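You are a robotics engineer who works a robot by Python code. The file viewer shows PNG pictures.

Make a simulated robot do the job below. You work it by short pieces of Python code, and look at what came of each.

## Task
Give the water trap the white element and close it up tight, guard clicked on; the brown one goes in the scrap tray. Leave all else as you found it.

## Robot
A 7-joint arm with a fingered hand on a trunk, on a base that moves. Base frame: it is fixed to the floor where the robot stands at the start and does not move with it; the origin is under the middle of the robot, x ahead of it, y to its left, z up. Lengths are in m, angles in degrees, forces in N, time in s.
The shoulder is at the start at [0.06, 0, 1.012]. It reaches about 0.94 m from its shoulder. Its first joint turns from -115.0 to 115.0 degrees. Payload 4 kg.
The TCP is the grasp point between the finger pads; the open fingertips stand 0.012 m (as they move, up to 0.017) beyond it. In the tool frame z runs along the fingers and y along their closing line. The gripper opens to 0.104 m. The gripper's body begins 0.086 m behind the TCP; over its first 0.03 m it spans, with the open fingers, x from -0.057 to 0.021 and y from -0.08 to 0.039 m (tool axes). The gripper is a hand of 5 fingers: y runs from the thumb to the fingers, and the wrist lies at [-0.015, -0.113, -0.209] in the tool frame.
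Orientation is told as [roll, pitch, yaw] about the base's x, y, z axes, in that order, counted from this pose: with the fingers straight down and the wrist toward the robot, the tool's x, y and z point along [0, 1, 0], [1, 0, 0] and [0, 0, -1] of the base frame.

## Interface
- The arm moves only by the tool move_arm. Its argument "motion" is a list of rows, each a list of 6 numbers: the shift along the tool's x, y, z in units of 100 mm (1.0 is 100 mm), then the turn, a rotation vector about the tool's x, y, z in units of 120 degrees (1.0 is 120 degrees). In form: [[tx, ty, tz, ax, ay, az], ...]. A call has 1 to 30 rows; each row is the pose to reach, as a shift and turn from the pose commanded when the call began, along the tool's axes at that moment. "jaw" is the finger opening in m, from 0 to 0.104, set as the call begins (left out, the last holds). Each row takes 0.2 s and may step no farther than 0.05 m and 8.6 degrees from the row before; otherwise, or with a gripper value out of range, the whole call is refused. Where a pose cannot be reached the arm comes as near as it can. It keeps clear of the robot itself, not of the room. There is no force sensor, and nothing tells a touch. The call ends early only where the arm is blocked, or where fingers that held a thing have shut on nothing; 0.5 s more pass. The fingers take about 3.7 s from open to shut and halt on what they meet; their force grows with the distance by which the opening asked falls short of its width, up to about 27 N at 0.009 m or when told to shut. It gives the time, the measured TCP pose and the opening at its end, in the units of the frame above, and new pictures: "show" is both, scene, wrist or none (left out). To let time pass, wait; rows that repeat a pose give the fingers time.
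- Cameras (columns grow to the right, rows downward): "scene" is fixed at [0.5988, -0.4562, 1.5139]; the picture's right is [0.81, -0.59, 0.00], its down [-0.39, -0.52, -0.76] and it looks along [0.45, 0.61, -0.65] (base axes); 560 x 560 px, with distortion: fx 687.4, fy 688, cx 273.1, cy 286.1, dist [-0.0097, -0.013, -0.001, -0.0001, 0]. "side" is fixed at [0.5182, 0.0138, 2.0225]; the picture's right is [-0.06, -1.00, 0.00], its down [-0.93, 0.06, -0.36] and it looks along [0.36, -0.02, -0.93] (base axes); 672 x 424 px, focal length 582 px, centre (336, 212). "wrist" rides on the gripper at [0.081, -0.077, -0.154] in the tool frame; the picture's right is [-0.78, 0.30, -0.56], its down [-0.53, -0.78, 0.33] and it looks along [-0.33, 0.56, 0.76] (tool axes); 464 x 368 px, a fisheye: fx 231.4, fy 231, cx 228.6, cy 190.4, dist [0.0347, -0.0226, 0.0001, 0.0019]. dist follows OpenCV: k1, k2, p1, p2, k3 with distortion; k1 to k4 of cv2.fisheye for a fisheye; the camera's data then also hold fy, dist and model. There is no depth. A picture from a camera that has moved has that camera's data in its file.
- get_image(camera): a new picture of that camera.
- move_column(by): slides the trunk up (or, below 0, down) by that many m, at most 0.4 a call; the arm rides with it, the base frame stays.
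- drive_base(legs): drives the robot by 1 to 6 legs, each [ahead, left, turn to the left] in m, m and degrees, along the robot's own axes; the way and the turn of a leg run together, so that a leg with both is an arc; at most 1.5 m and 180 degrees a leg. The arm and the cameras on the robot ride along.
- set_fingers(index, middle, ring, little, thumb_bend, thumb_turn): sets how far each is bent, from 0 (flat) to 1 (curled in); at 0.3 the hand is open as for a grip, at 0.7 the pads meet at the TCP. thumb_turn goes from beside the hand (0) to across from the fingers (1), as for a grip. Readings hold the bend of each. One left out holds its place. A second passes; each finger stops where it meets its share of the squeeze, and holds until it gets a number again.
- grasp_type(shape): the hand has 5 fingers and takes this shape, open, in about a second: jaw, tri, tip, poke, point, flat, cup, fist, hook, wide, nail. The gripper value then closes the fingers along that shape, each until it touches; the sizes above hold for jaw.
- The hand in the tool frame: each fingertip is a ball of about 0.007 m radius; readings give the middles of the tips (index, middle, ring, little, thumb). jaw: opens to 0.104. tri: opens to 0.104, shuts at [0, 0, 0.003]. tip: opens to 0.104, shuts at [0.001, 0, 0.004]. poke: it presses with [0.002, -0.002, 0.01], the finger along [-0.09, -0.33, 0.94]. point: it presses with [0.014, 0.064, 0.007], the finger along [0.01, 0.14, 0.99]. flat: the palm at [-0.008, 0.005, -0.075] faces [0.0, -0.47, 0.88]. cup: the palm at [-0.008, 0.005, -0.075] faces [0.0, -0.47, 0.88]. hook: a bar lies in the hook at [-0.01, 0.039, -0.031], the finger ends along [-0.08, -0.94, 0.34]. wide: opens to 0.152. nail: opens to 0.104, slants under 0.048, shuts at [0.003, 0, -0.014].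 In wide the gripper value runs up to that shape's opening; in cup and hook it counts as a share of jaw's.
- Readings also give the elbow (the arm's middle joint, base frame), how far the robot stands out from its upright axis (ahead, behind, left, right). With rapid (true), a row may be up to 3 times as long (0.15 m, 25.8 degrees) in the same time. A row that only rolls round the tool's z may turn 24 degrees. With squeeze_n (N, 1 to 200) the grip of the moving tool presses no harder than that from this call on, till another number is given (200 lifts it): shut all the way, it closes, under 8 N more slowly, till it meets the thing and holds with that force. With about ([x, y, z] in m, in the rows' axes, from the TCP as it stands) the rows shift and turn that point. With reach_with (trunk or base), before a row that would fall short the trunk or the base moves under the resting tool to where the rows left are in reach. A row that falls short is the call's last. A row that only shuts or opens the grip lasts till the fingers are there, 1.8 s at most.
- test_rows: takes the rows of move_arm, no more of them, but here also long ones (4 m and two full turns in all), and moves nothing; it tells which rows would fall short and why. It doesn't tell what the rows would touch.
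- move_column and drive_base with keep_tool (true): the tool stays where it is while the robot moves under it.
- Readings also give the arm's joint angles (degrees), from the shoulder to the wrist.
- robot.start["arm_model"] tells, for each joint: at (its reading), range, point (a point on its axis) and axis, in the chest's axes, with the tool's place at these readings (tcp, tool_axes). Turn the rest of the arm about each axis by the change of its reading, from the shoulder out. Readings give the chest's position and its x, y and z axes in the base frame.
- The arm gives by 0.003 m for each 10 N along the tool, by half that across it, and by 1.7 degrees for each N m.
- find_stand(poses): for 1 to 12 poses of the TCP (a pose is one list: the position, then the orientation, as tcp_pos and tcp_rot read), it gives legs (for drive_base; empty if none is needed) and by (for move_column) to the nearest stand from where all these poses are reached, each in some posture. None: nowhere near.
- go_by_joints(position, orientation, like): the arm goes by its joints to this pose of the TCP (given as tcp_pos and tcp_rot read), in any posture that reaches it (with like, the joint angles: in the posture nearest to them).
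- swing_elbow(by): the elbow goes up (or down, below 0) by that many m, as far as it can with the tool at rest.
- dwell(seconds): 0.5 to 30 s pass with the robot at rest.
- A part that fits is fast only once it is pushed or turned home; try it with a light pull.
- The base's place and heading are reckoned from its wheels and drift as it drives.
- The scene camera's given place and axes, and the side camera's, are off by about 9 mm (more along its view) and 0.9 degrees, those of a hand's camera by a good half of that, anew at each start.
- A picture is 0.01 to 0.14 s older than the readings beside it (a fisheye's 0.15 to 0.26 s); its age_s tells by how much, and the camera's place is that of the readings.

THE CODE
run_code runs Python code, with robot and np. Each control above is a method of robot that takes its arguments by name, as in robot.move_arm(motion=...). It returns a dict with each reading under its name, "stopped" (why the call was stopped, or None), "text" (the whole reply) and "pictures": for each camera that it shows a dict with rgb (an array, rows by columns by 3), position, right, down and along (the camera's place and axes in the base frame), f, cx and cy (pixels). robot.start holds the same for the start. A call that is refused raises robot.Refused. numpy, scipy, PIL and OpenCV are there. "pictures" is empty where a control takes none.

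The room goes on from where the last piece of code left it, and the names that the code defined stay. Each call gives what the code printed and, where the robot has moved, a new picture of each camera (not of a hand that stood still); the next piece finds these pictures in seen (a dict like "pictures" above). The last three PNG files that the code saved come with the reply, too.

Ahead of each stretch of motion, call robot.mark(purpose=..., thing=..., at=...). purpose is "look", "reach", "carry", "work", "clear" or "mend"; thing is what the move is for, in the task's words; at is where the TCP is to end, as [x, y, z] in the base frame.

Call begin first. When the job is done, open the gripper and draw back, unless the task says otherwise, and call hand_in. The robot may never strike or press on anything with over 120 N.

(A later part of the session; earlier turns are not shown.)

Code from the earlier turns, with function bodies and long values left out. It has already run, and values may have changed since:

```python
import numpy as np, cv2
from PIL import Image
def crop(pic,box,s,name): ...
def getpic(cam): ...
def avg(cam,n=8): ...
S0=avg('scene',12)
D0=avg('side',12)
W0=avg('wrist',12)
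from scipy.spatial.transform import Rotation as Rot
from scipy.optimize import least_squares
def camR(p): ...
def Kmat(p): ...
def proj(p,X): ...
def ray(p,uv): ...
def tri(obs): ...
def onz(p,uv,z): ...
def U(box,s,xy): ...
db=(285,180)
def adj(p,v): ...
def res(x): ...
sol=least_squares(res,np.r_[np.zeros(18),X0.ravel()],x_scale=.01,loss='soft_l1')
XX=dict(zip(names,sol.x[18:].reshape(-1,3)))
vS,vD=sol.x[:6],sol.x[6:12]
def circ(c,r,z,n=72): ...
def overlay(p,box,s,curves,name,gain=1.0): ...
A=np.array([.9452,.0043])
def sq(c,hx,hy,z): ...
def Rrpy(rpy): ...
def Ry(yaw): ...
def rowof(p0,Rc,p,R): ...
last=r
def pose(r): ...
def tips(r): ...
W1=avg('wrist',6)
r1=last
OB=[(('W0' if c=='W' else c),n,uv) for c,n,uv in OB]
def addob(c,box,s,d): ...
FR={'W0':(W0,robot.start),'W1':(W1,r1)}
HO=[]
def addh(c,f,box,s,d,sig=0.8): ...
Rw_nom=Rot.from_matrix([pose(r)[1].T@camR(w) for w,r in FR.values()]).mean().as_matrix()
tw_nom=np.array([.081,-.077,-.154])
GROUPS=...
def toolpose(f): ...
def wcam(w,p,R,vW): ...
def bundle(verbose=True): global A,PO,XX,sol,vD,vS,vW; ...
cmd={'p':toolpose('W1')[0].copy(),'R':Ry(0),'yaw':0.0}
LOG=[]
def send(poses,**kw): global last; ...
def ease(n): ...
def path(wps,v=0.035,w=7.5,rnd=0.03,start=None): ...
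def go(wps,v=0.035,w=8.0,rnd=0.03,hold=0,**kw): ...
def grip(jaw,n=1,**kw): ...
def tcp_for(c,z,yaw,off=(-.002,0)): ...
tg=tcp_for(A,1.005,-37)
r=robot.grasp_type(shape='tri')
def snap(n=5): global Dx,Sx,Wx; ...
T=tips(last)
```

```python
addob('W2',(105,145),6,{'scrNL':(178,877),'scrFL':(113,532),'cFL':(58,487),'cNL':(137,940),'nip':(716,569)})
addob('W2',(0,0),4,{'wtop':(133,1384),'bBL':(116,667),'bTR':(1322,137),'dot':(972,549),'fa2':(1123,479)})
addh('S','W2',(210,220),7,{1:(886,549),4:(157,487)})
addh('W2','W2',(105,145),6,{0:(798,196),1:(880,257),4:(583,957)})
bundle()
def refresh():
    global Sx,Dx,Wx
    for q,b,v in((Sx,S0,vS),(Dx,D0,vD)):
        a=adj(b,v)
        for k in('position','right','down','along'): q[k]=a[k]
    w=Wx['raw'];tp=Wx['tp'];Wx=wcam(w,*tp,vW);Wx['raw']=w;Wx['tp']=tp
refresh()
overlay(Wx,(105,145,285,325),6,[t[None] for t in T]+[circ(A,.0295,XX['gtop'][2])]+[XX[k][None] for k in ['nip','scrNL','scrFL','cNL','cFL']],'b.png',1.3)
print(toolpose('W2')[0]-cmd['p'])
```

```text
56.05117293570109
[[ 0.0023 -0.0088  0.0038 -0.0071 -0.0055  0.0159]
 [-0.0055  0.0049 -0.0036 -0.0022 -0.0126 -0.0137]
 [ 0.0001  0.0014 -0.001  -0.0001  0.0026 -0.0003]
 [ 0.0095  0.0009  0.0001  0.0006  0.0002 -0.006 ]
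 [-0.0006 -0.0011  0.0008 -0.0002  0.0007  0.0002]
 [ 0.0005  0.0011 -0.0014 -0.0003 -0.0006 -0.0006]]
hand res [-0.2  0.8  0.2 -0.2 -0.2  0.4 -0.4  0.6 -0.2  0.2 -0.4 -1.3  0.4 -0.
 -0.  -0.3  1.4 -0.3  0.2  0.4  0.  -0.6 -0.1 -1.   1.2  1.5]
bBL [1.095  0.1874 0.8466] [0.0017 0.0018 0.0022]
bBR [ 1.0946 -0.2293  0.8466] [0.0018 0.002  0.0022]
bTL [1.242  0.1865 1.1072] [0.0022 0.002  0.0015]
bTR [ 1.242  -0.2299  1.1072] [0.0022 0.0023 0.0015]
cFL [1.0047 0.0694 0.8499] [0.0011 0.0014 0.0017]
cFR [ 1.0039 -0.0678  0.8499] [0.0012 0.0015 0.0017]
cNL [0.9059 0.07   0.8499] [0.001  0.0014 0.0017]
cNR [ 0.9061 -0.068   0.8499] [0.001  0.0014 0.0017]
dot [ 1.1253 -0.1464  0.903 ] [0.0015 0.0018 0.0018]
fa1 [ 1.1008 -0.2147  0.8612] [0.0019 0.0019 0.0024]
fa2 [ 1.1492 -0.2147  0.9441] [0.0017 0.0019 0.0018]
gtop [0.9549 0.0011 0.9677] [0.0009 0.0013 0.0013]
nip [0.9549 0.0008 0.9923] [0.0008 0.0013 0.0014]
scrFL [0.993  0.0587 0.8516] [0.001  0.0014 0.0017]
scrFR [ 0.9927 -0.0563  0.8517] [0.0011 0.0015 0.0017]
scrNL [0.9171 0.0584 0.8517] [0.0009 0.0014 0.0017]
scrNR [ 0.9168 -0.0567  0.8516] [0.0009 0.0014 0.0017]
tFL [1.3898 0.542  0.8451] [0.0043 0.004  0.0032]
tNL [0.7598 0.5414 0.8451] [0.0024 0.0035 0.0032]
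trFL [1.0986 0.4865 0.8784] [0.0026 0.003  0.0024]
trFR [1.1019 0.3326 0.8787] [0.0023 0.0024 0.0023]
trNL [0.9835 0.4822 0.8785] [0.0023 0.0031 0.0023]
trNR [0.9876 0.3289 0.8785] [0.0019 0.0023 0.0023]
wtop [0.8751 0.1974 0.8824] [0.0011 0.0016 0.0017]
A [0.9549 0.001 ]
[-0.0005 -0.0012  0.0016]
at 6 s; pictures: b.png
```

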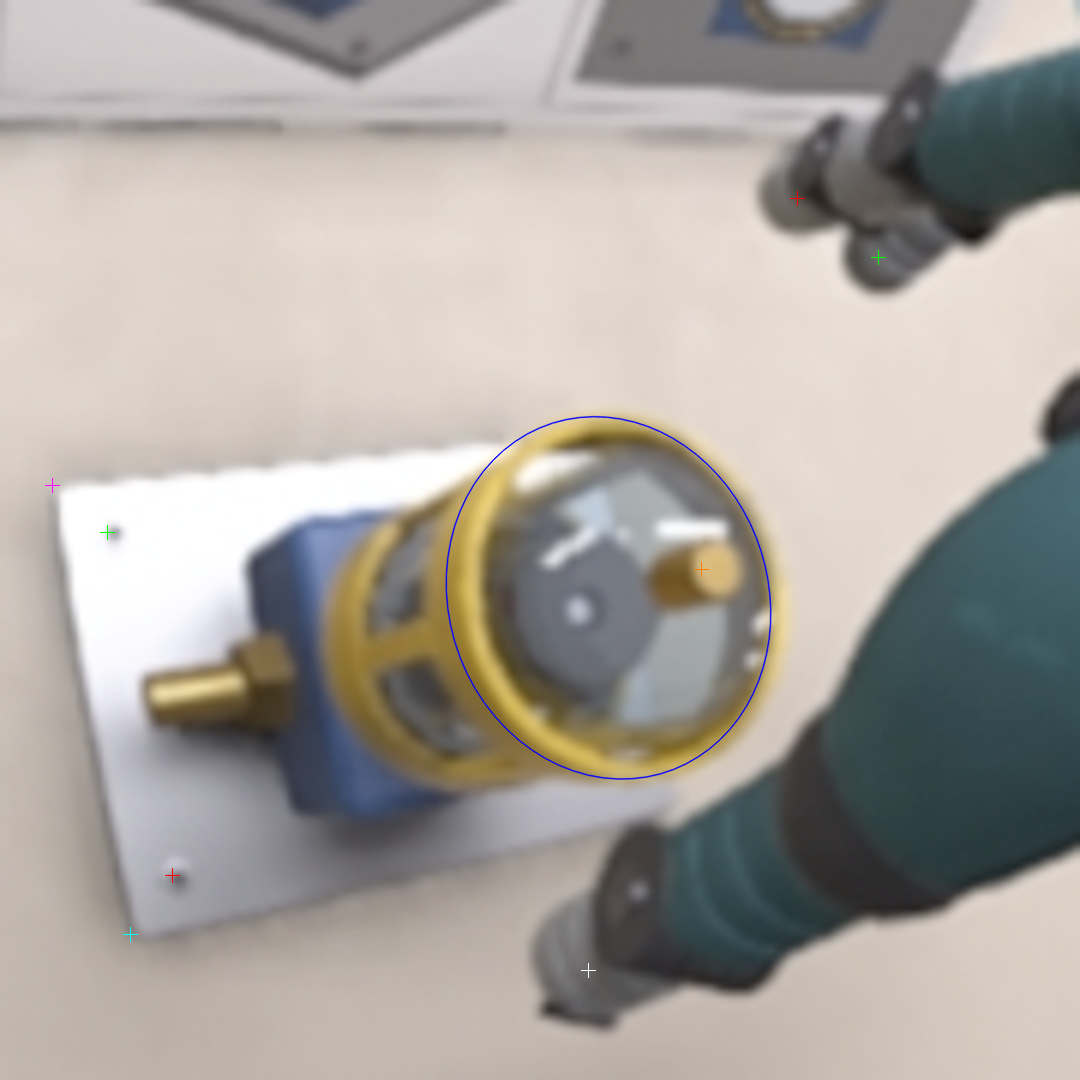

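```python
robot.mark(purpose='reach',thing='guard of the water trap',at=[A[0],A[1],.965])
go([[A[0],A[1],.965,-37]],v=.012,jaw=.075)
grip(0.0,squeeze_n=200)
FR['W3']=snap()
def show(extra=[],g=1.3):
    T=[t[None] for t in Wx['tp'][0]+np.array(last['fingertips'])[[0,1,4]]@Wx['tp'][1].T]
    c=proj(Sx,Wx['tp'][0])[0].astype(int); x0=int(np.clip(c[0]-70,0,420));y0=int(np.clip(c[1]-55,0,420))
    overlay(Sx,(x0,y0,x0+140,y0+140),7,extra+T,'a.png',g); print('scene box',(x0,y0))
    overlay(Wx,(150,145,310,305),6,extra+T,'b.png',g)
show([circ(A,.0295,XX['gtop'][2])])
```

```text
t 7.7 tcp [0.9533 0.001  0.9658] [0.1, 0.1, -37.0] err mm [-1.6  0.   0.8] deg [ 0.1  0.  -0. ] gap 0.0757 stopped None
t 9.7 tcp [0.9535 0.001  0.9656] [-0.1, 0.0, -36.9] err mm [-1.4  0.   0.6] deg [-0.1  0.1  0.1] gap 0.0461 stopped None
 tips [[0.0086, 0.0329, 0.0042], [-0.0092, 0.0326, 0.0038], [-0.0251, -0.0067, -0.0604], [-0.0356, -0.0078, -0.0664], [0.0008, -0.0332, 0.0031]] bend [0.5, 0.5, 0.99, 1.0, 0.55, 1.0]
scene box (214, 262)
at 10 s; pictures: scene, wrist, side, a.png, b.png
```

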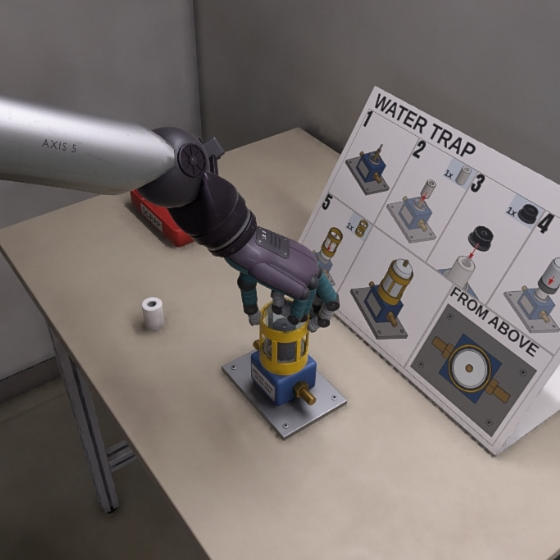

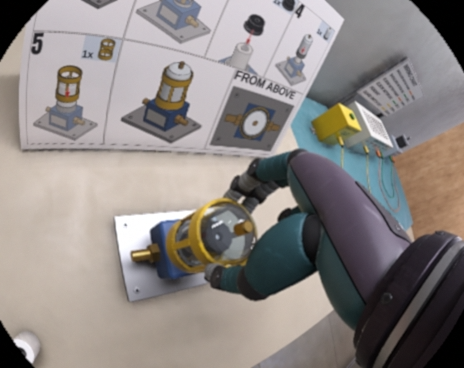

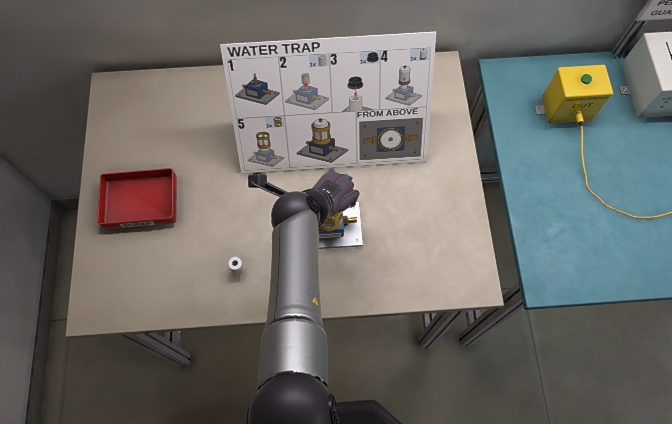

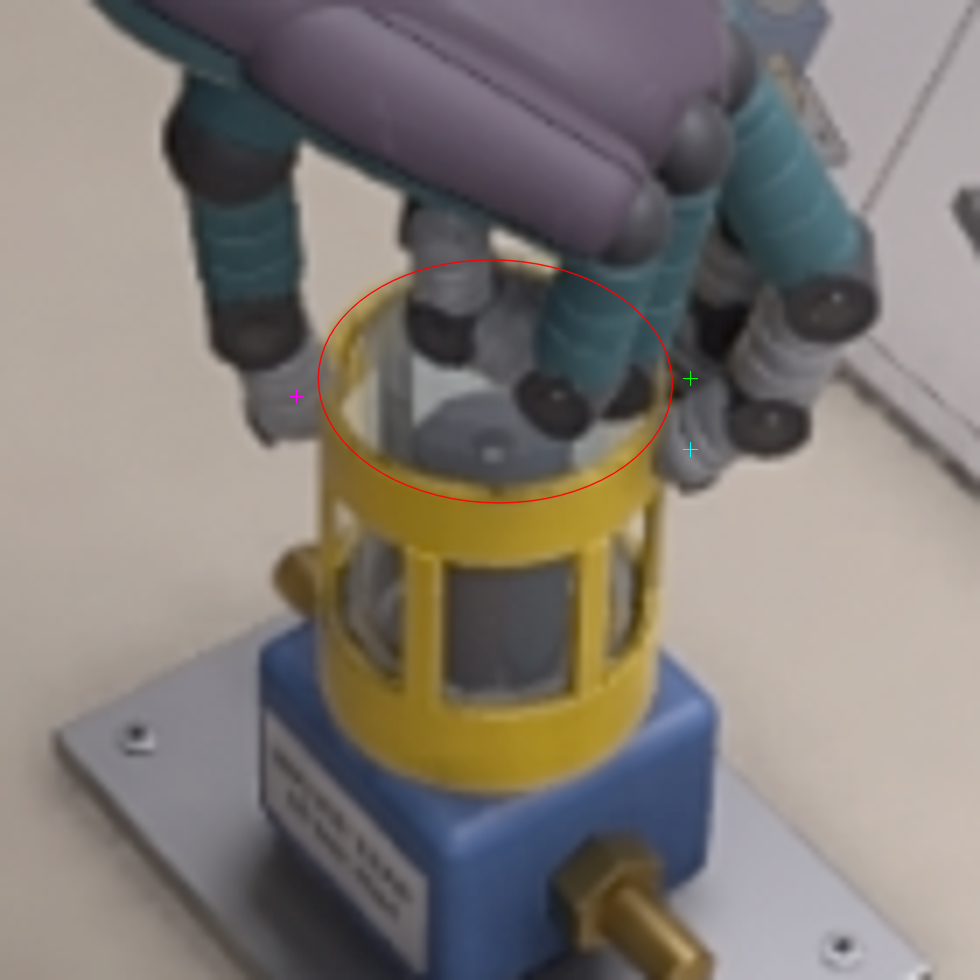

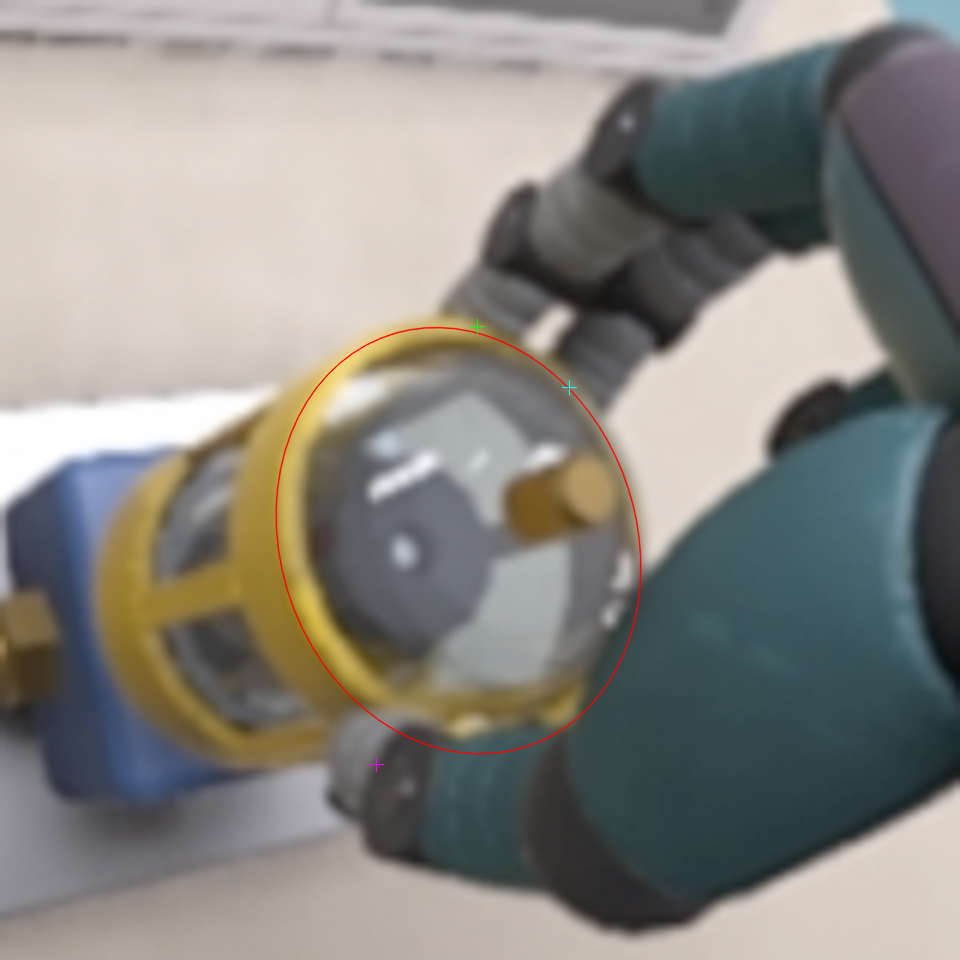

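```python
Wg0=Wx
robot.mark(purpose='work',thing='guard of the water trap',at=[A[0],A[1],.977])
go([[A[0],A[1],.977,-37]],v=.003); print(last['fingertips'])
snap();show([circ(A,.0295,XX['gtop'][2])])
```

```text
t 11.2 tcp [ 0.9532 -0.      0.976 ] [0.1, 0.0, -37.1] err mm [-1.7 -1.  -1. ] deg [ 0.1 -0.1 -0.1] gap 0.0457 stopped None
[[0.0086, 0.0329, 0.0042], [-0.009, 0.0318, 0.0031], [-0.025, -0.0052, -0.0649], [-0.0369, -0.0052, -0.07], [-0.0005, -0.0332, 0.0024]]
scene box (214, 255)
at 11 s; pictures: scene, wrist, side, a.png, b.png
```

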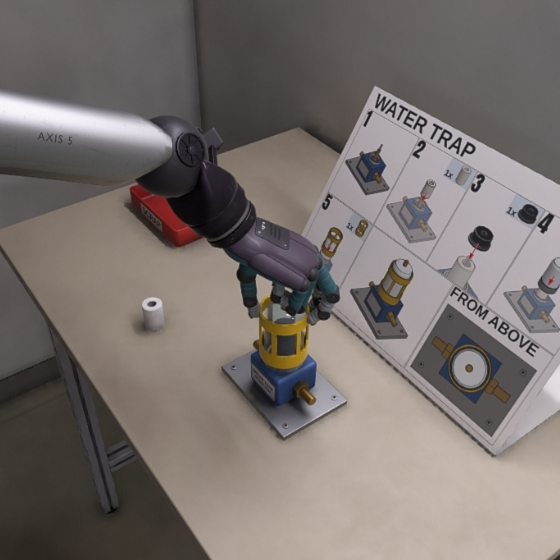

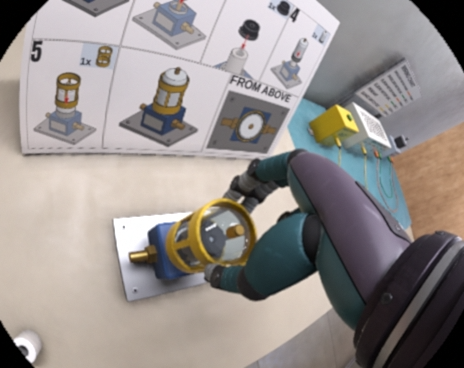

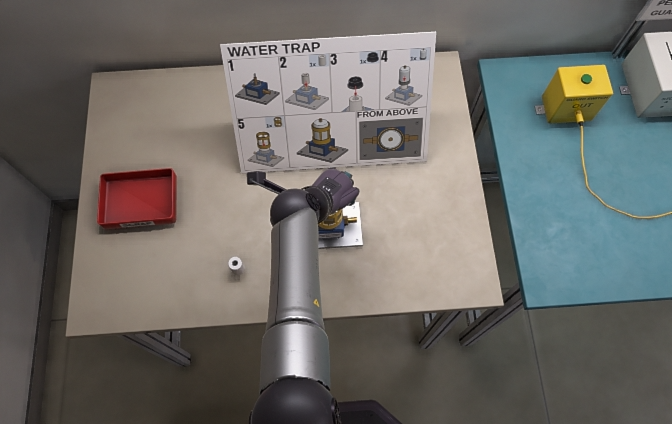

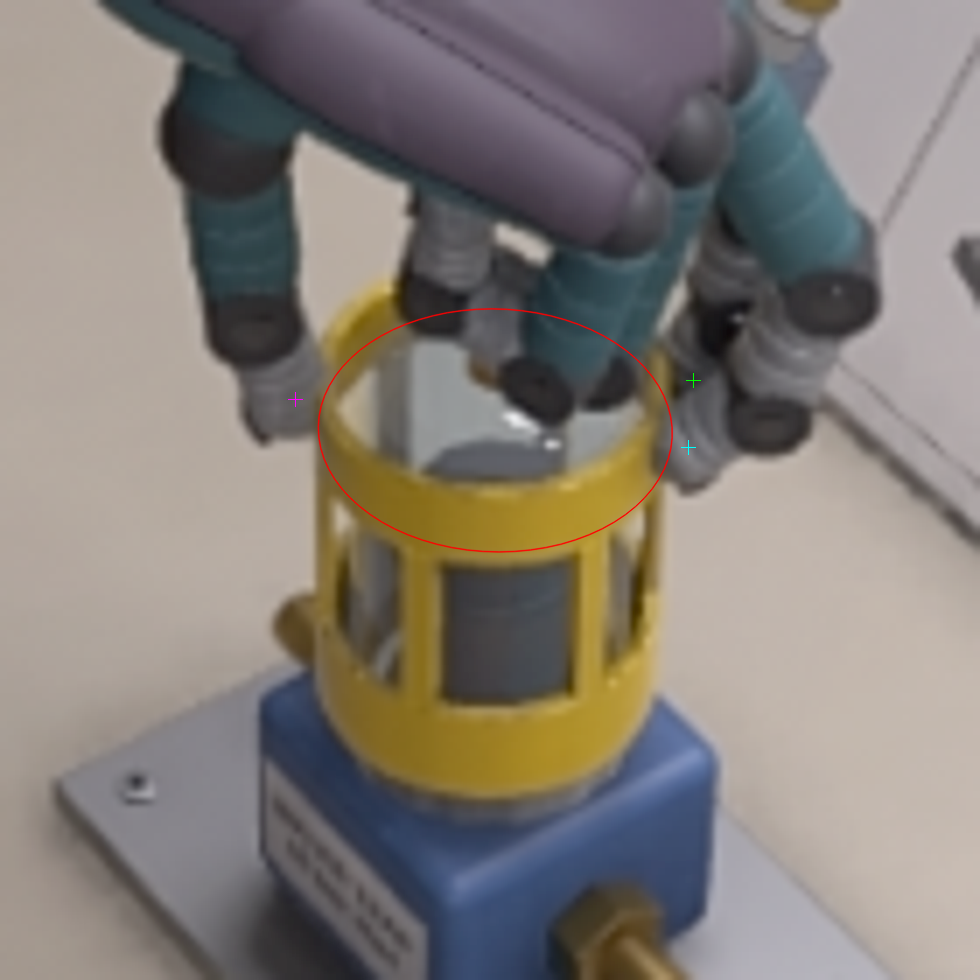

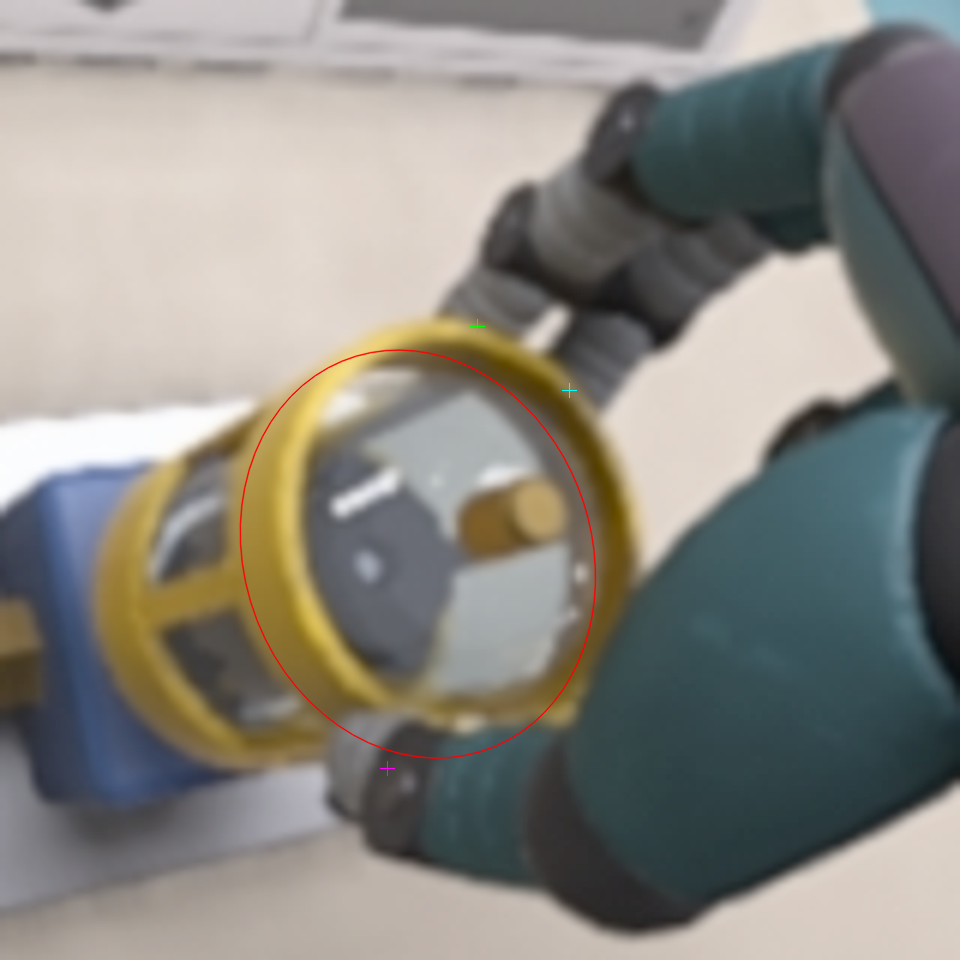

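```python
PG=np.array([.96,-.19]);PB=np.array([.85,-.12]);PN=np.array([.97,.15])
robot.mark(purpose='carry',thing='guard of the water trap',at=[PG[0],PG[1],.9115])
go([[A[0],A[1],1.05,-37],[A[0],A[1],1.095,-37],[PG[0],PG[1]+.03,1.075,-37],[PG[0],PG[1],.98,-37],[PG[0],PG[1],.922,-37]],v=.025,rnd=.04)
go([[PG[0],PG[1],.9115,-37]],v=.004)
snap();show([circ(PG,.0295,.9142),circ(PG,.0295,.8445)])
crop(Sx,(235,285,335,410),8,'c.png')
```

```text
t 16.0 tcp [ 0.9589 -0.191   0.9219] [0.1, 0.0, -37.1] err mm [-1.1 -1.  -0.1] deg [ 0.1 -0.1 -0.1] gap 0.0442 stopped None
t 17.0 tcp [ 0.9567 -0.1921  0.912 ] [0.1, 0.0, -37.1] err mm [-3.3 -2.1  0.5] deg [ 0.1 -0.1 -0.1] gap 0.0442 stopped None
scene box (324, 400)
at 17 s; pictures: scene, wrist, side, a.png, b.png, c.png
```

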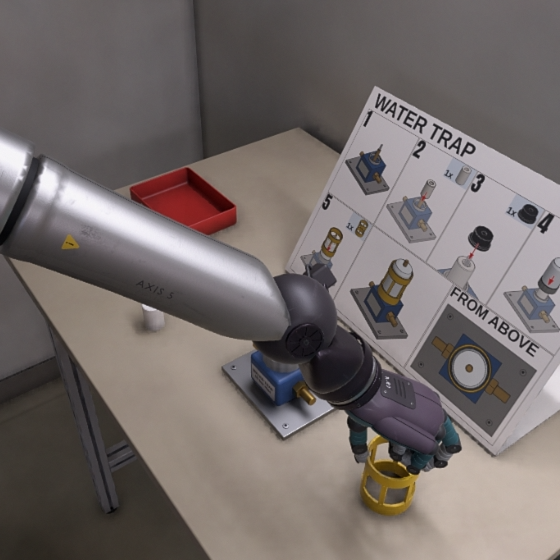

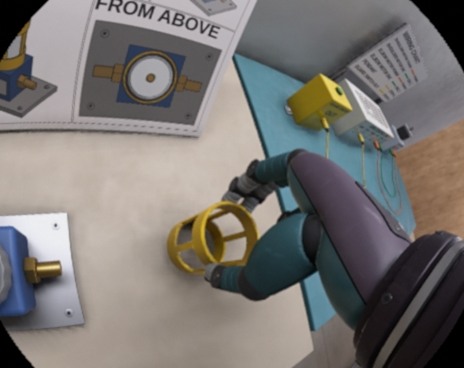

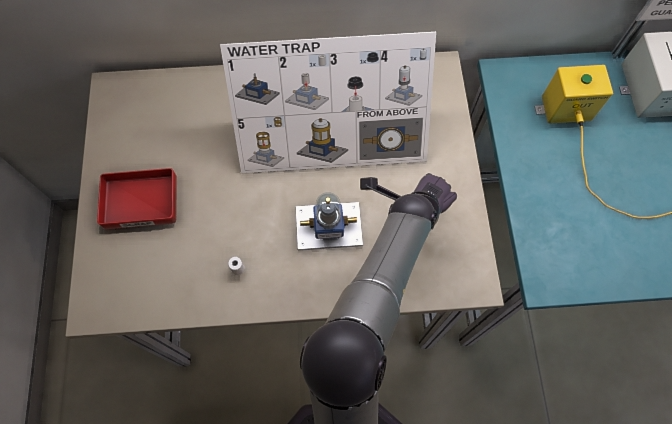

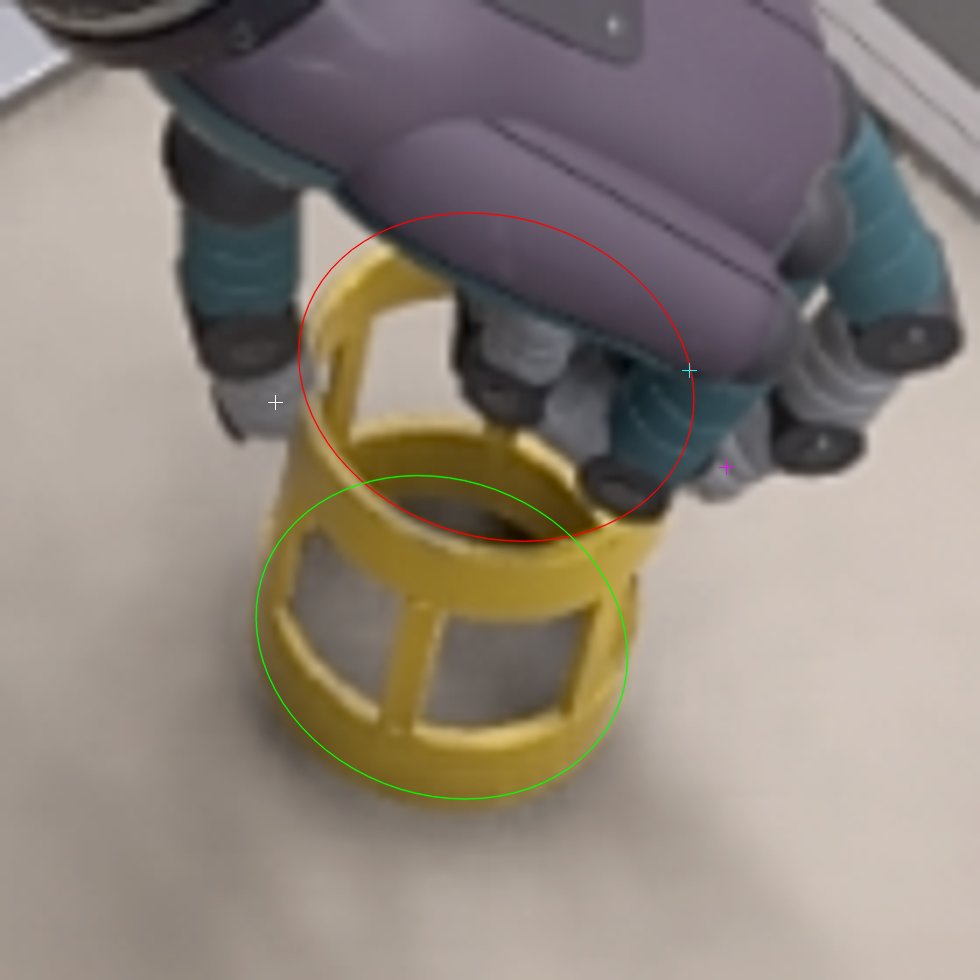

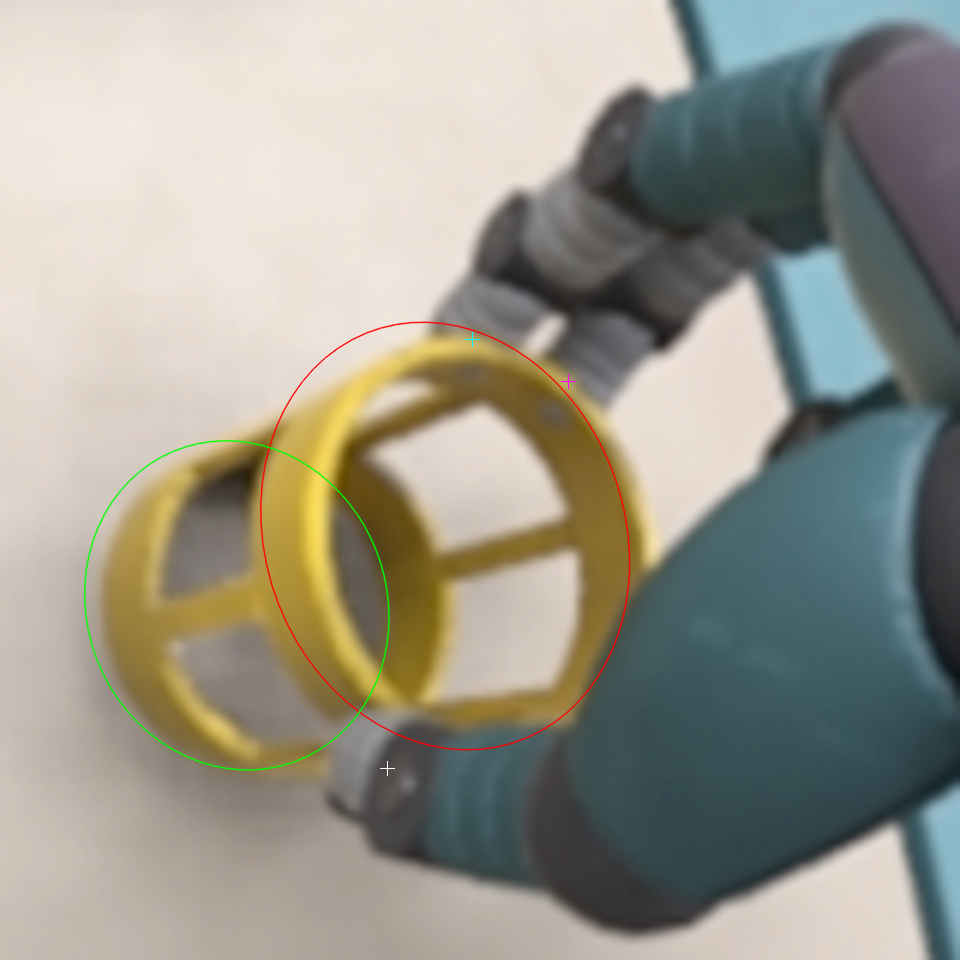

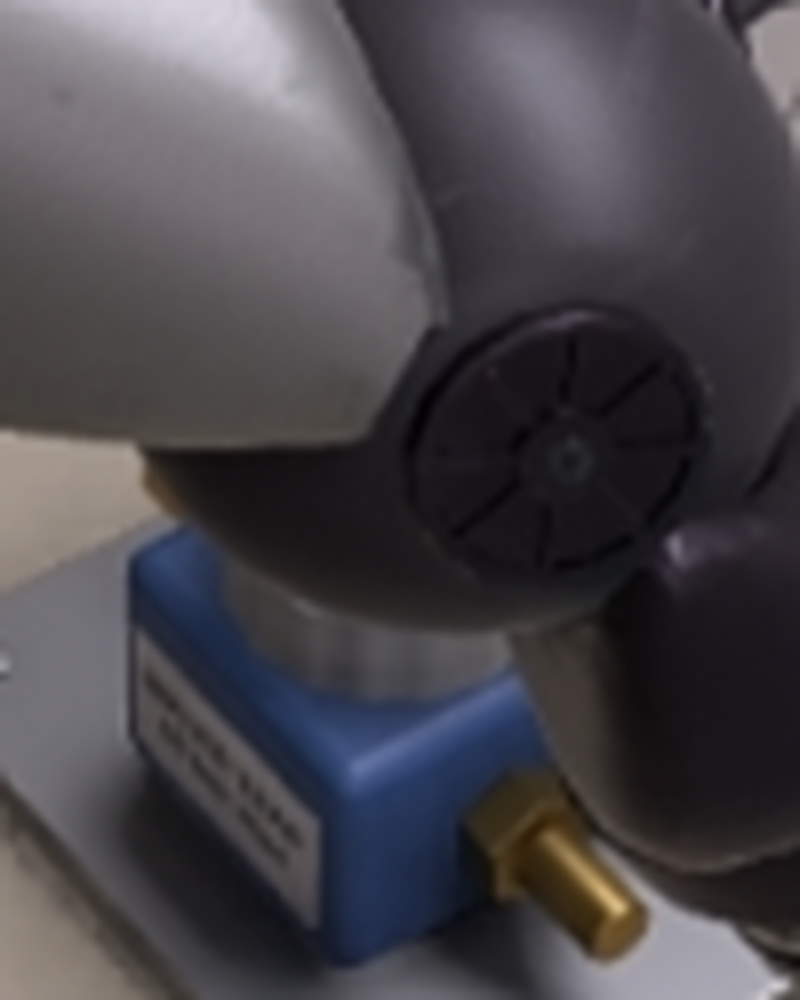

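```python
robot.mark(purpose='clear',thing='guard of the water trap',at=[PG[0],PG[1],.96])
grip(.082)
FR['W4']=snap(); Wg1=Wx; Sg1=Sx; cmdG=(cmd['p'].copy(),cmd['yaw'])
print(robot.test_rows(motion=[rowof(cmd['p'],cmd['R'],[A[0],A[1],z],Ry(y)) for z,y in [(1.02,-80),(1.02,-120),(.959,-120),(.959,-60),(.959,0),(.959,60),(.959,120)]])['text'])
robot.mark(purpose='reach',thing='bowl of the water trap',at=[A[0],A[1],.959])
go([[PG[0],PG[1],.97,-40],[PG[0],PG[1]+.06,1.03,-65],[A[0],A[1],1.03,-115],[A[0],A[1],.959,-120]],v=.03,rnd=.035)
FR['W5']=snap();show([circ(A,.0235,.955),XX['nip'][None],circ(A,.026,.898)])
overlay(Wx,(0,60,340,368),3,[XX[k][None] for k in XX],'c.png')
```

```text
t 18.5 tcp [ 0.9588 -0.192   0.9104] [0.1, 0.0, -37.1] err mm [-1.2 -2.  -1.1] deg [ 0.1 -0.1 -0.1] gap 0.0826 stopped None
 tips [[0.0089, 0.0481, 0.0041], [-0.0091, 0.0483, 0.0035], [-0.0248, -0.0068, -0.0561], [-0.0361, -0.0083, -0.062], [-0.0002, -0.0491, 0.0035]] bend [0.38, 0.38, 0.95, 0.96, 0.39, 0.98]
every row is in reach
fingertips at the last pose, as now bent (base frame): [[0.922, 0.037, 0.955], [0.938, 0.046, 0.955], [0.979, 0.006, 1.015], [0.99, 0.011, 1.021], [0.978, -0.043, 0.956]]
t 22.4 tcp [ 0.9527 -0.0002  0.96  ] [0.0, -0.3, -120.3] err mm [-2.2 -1.2  1. ] deg [-0.3  0.2 -0.3] gap 0.0826 stopped None
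scene box (213, 266)
at 22 s; pictures: scene, wrist, side, a.png, b.png, c.png
```

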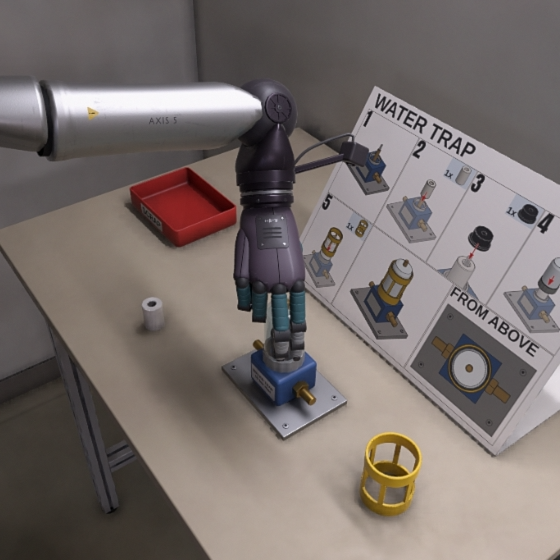

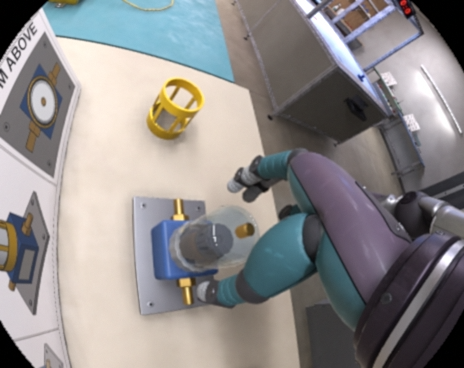

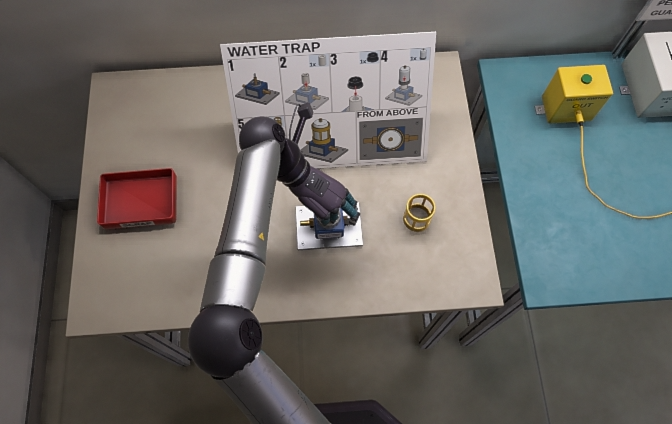

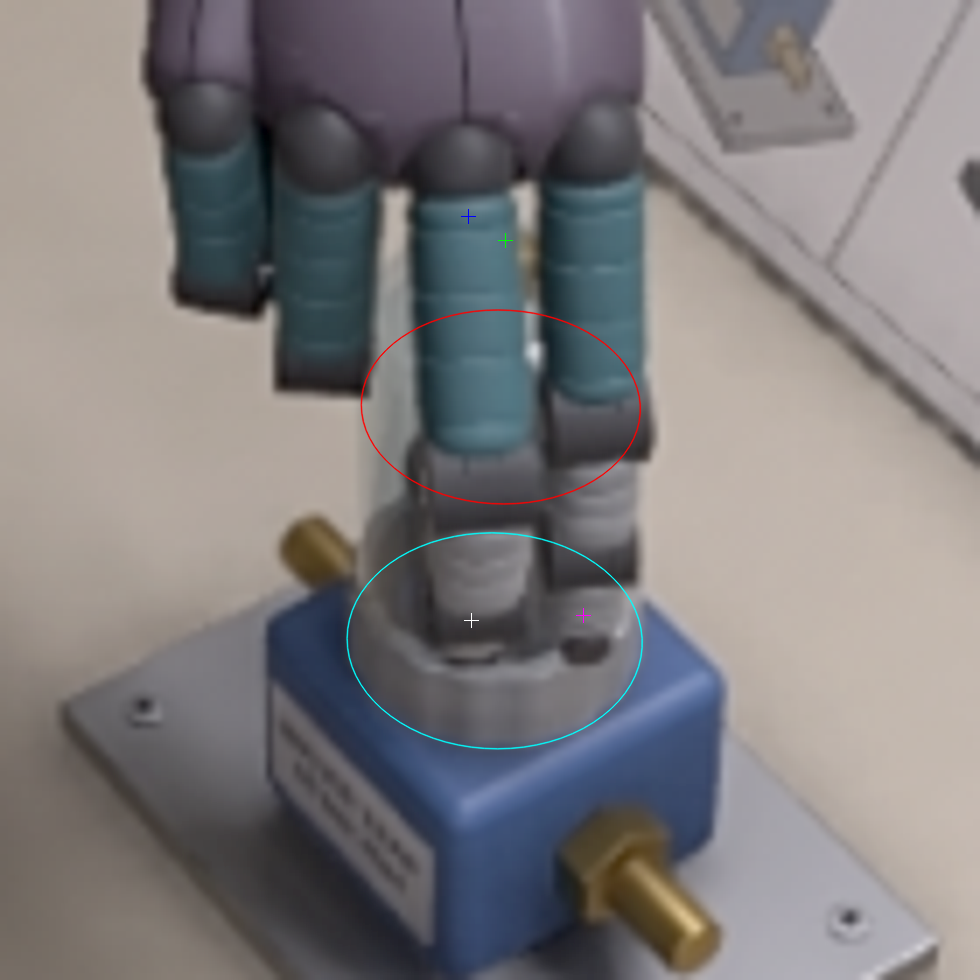

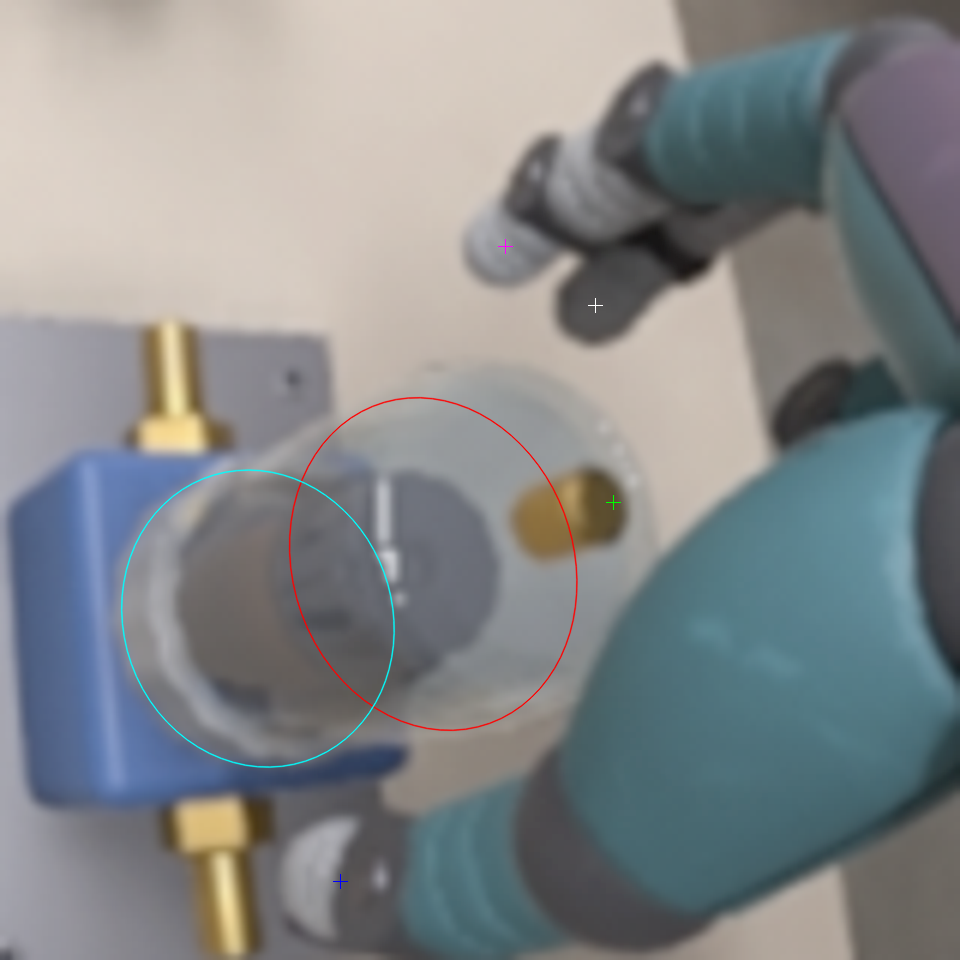

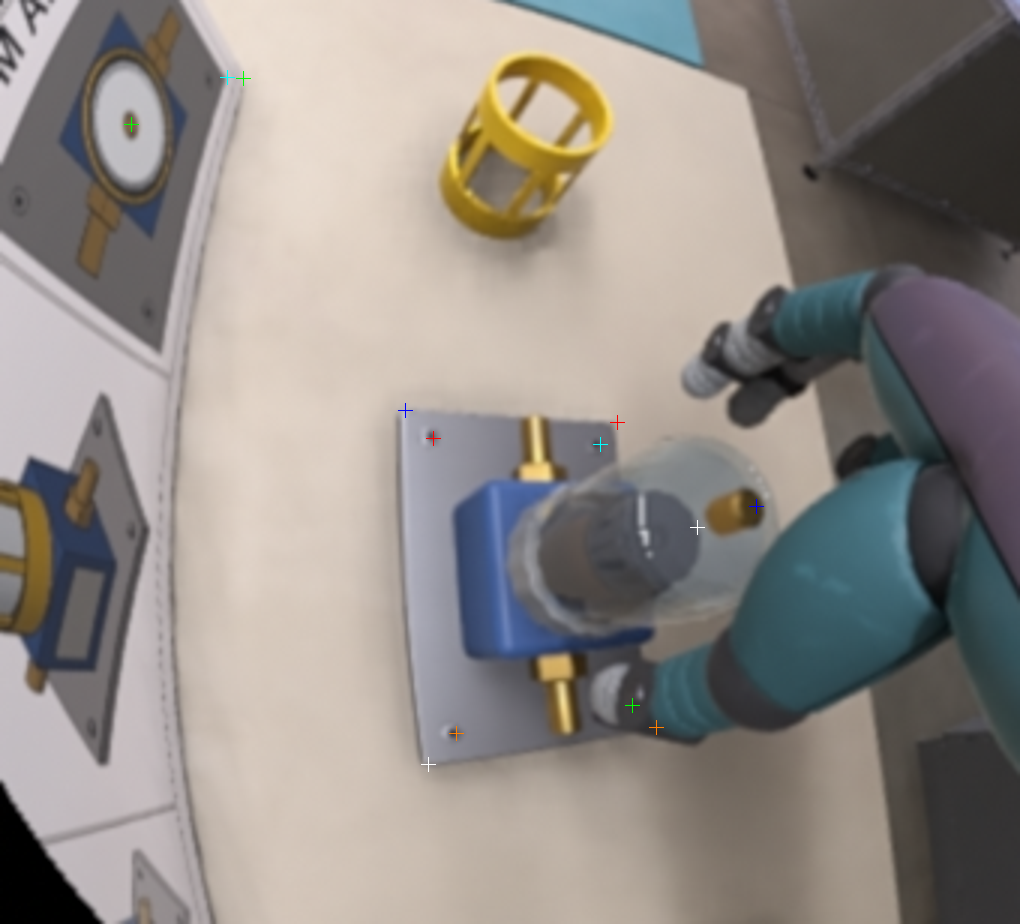

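```python
def sheet(f,keys,name,h=10,s=14):
    w=wcam(FR[f][0],*toolpose(f),vW); tiles=[];org={}
    big=np.pad(w['rgb'],((h,h),(h,h),(0,0)),mode='edge')
    for k in keys:
        c=proj(w,XX[k])[0].round().astype(int)
        if not(0<=c[0]<464 and 0<=c[1]<368): t=np.zeros((2*h*s,2*h*s,3),np.uint8)
        else: t=np.array(Image.fromarray(big[c[1]:c[1]+2*h,c[0]:c[0]+2*h]).resize((2*h*s,2*h*s),Image.BICUBIC))
        cv2.putText(t,k,(3,15),0,.5,(255,0,0)); t[0]=0;t[:,0]=0
        i=len(tiles); org[k]=(c[0]-h-(i%4)*2*h,c[1]-h-(i//4)*2*h); tiles.append(t)
    while len(tiles)%4: tiles.append(np.zeros_like(tiles[0]))
    Image.fromarray(np.vstack([np.hstack(tiles[i:i+4]) for i in range(0,len(tiles),4)])).save(name); SH[f]=org
SH={}
sheet('W3',['scrNL','scrFL','cNL','cFL','nip','dot','bBL','bTR'],'a.png')
sheet('W4',['scrNR','scrFR','cNR','cFR','dot','bBR','fa1','fa2'],'b.png')
sheet('W5',['scrNR','scrFR','scrFL','cNR','cFR','cFL','dot','nip','bBR','fa1'],'c.png')
```

```text
at 22 s; pictures: a.png, b.png, c.png
```

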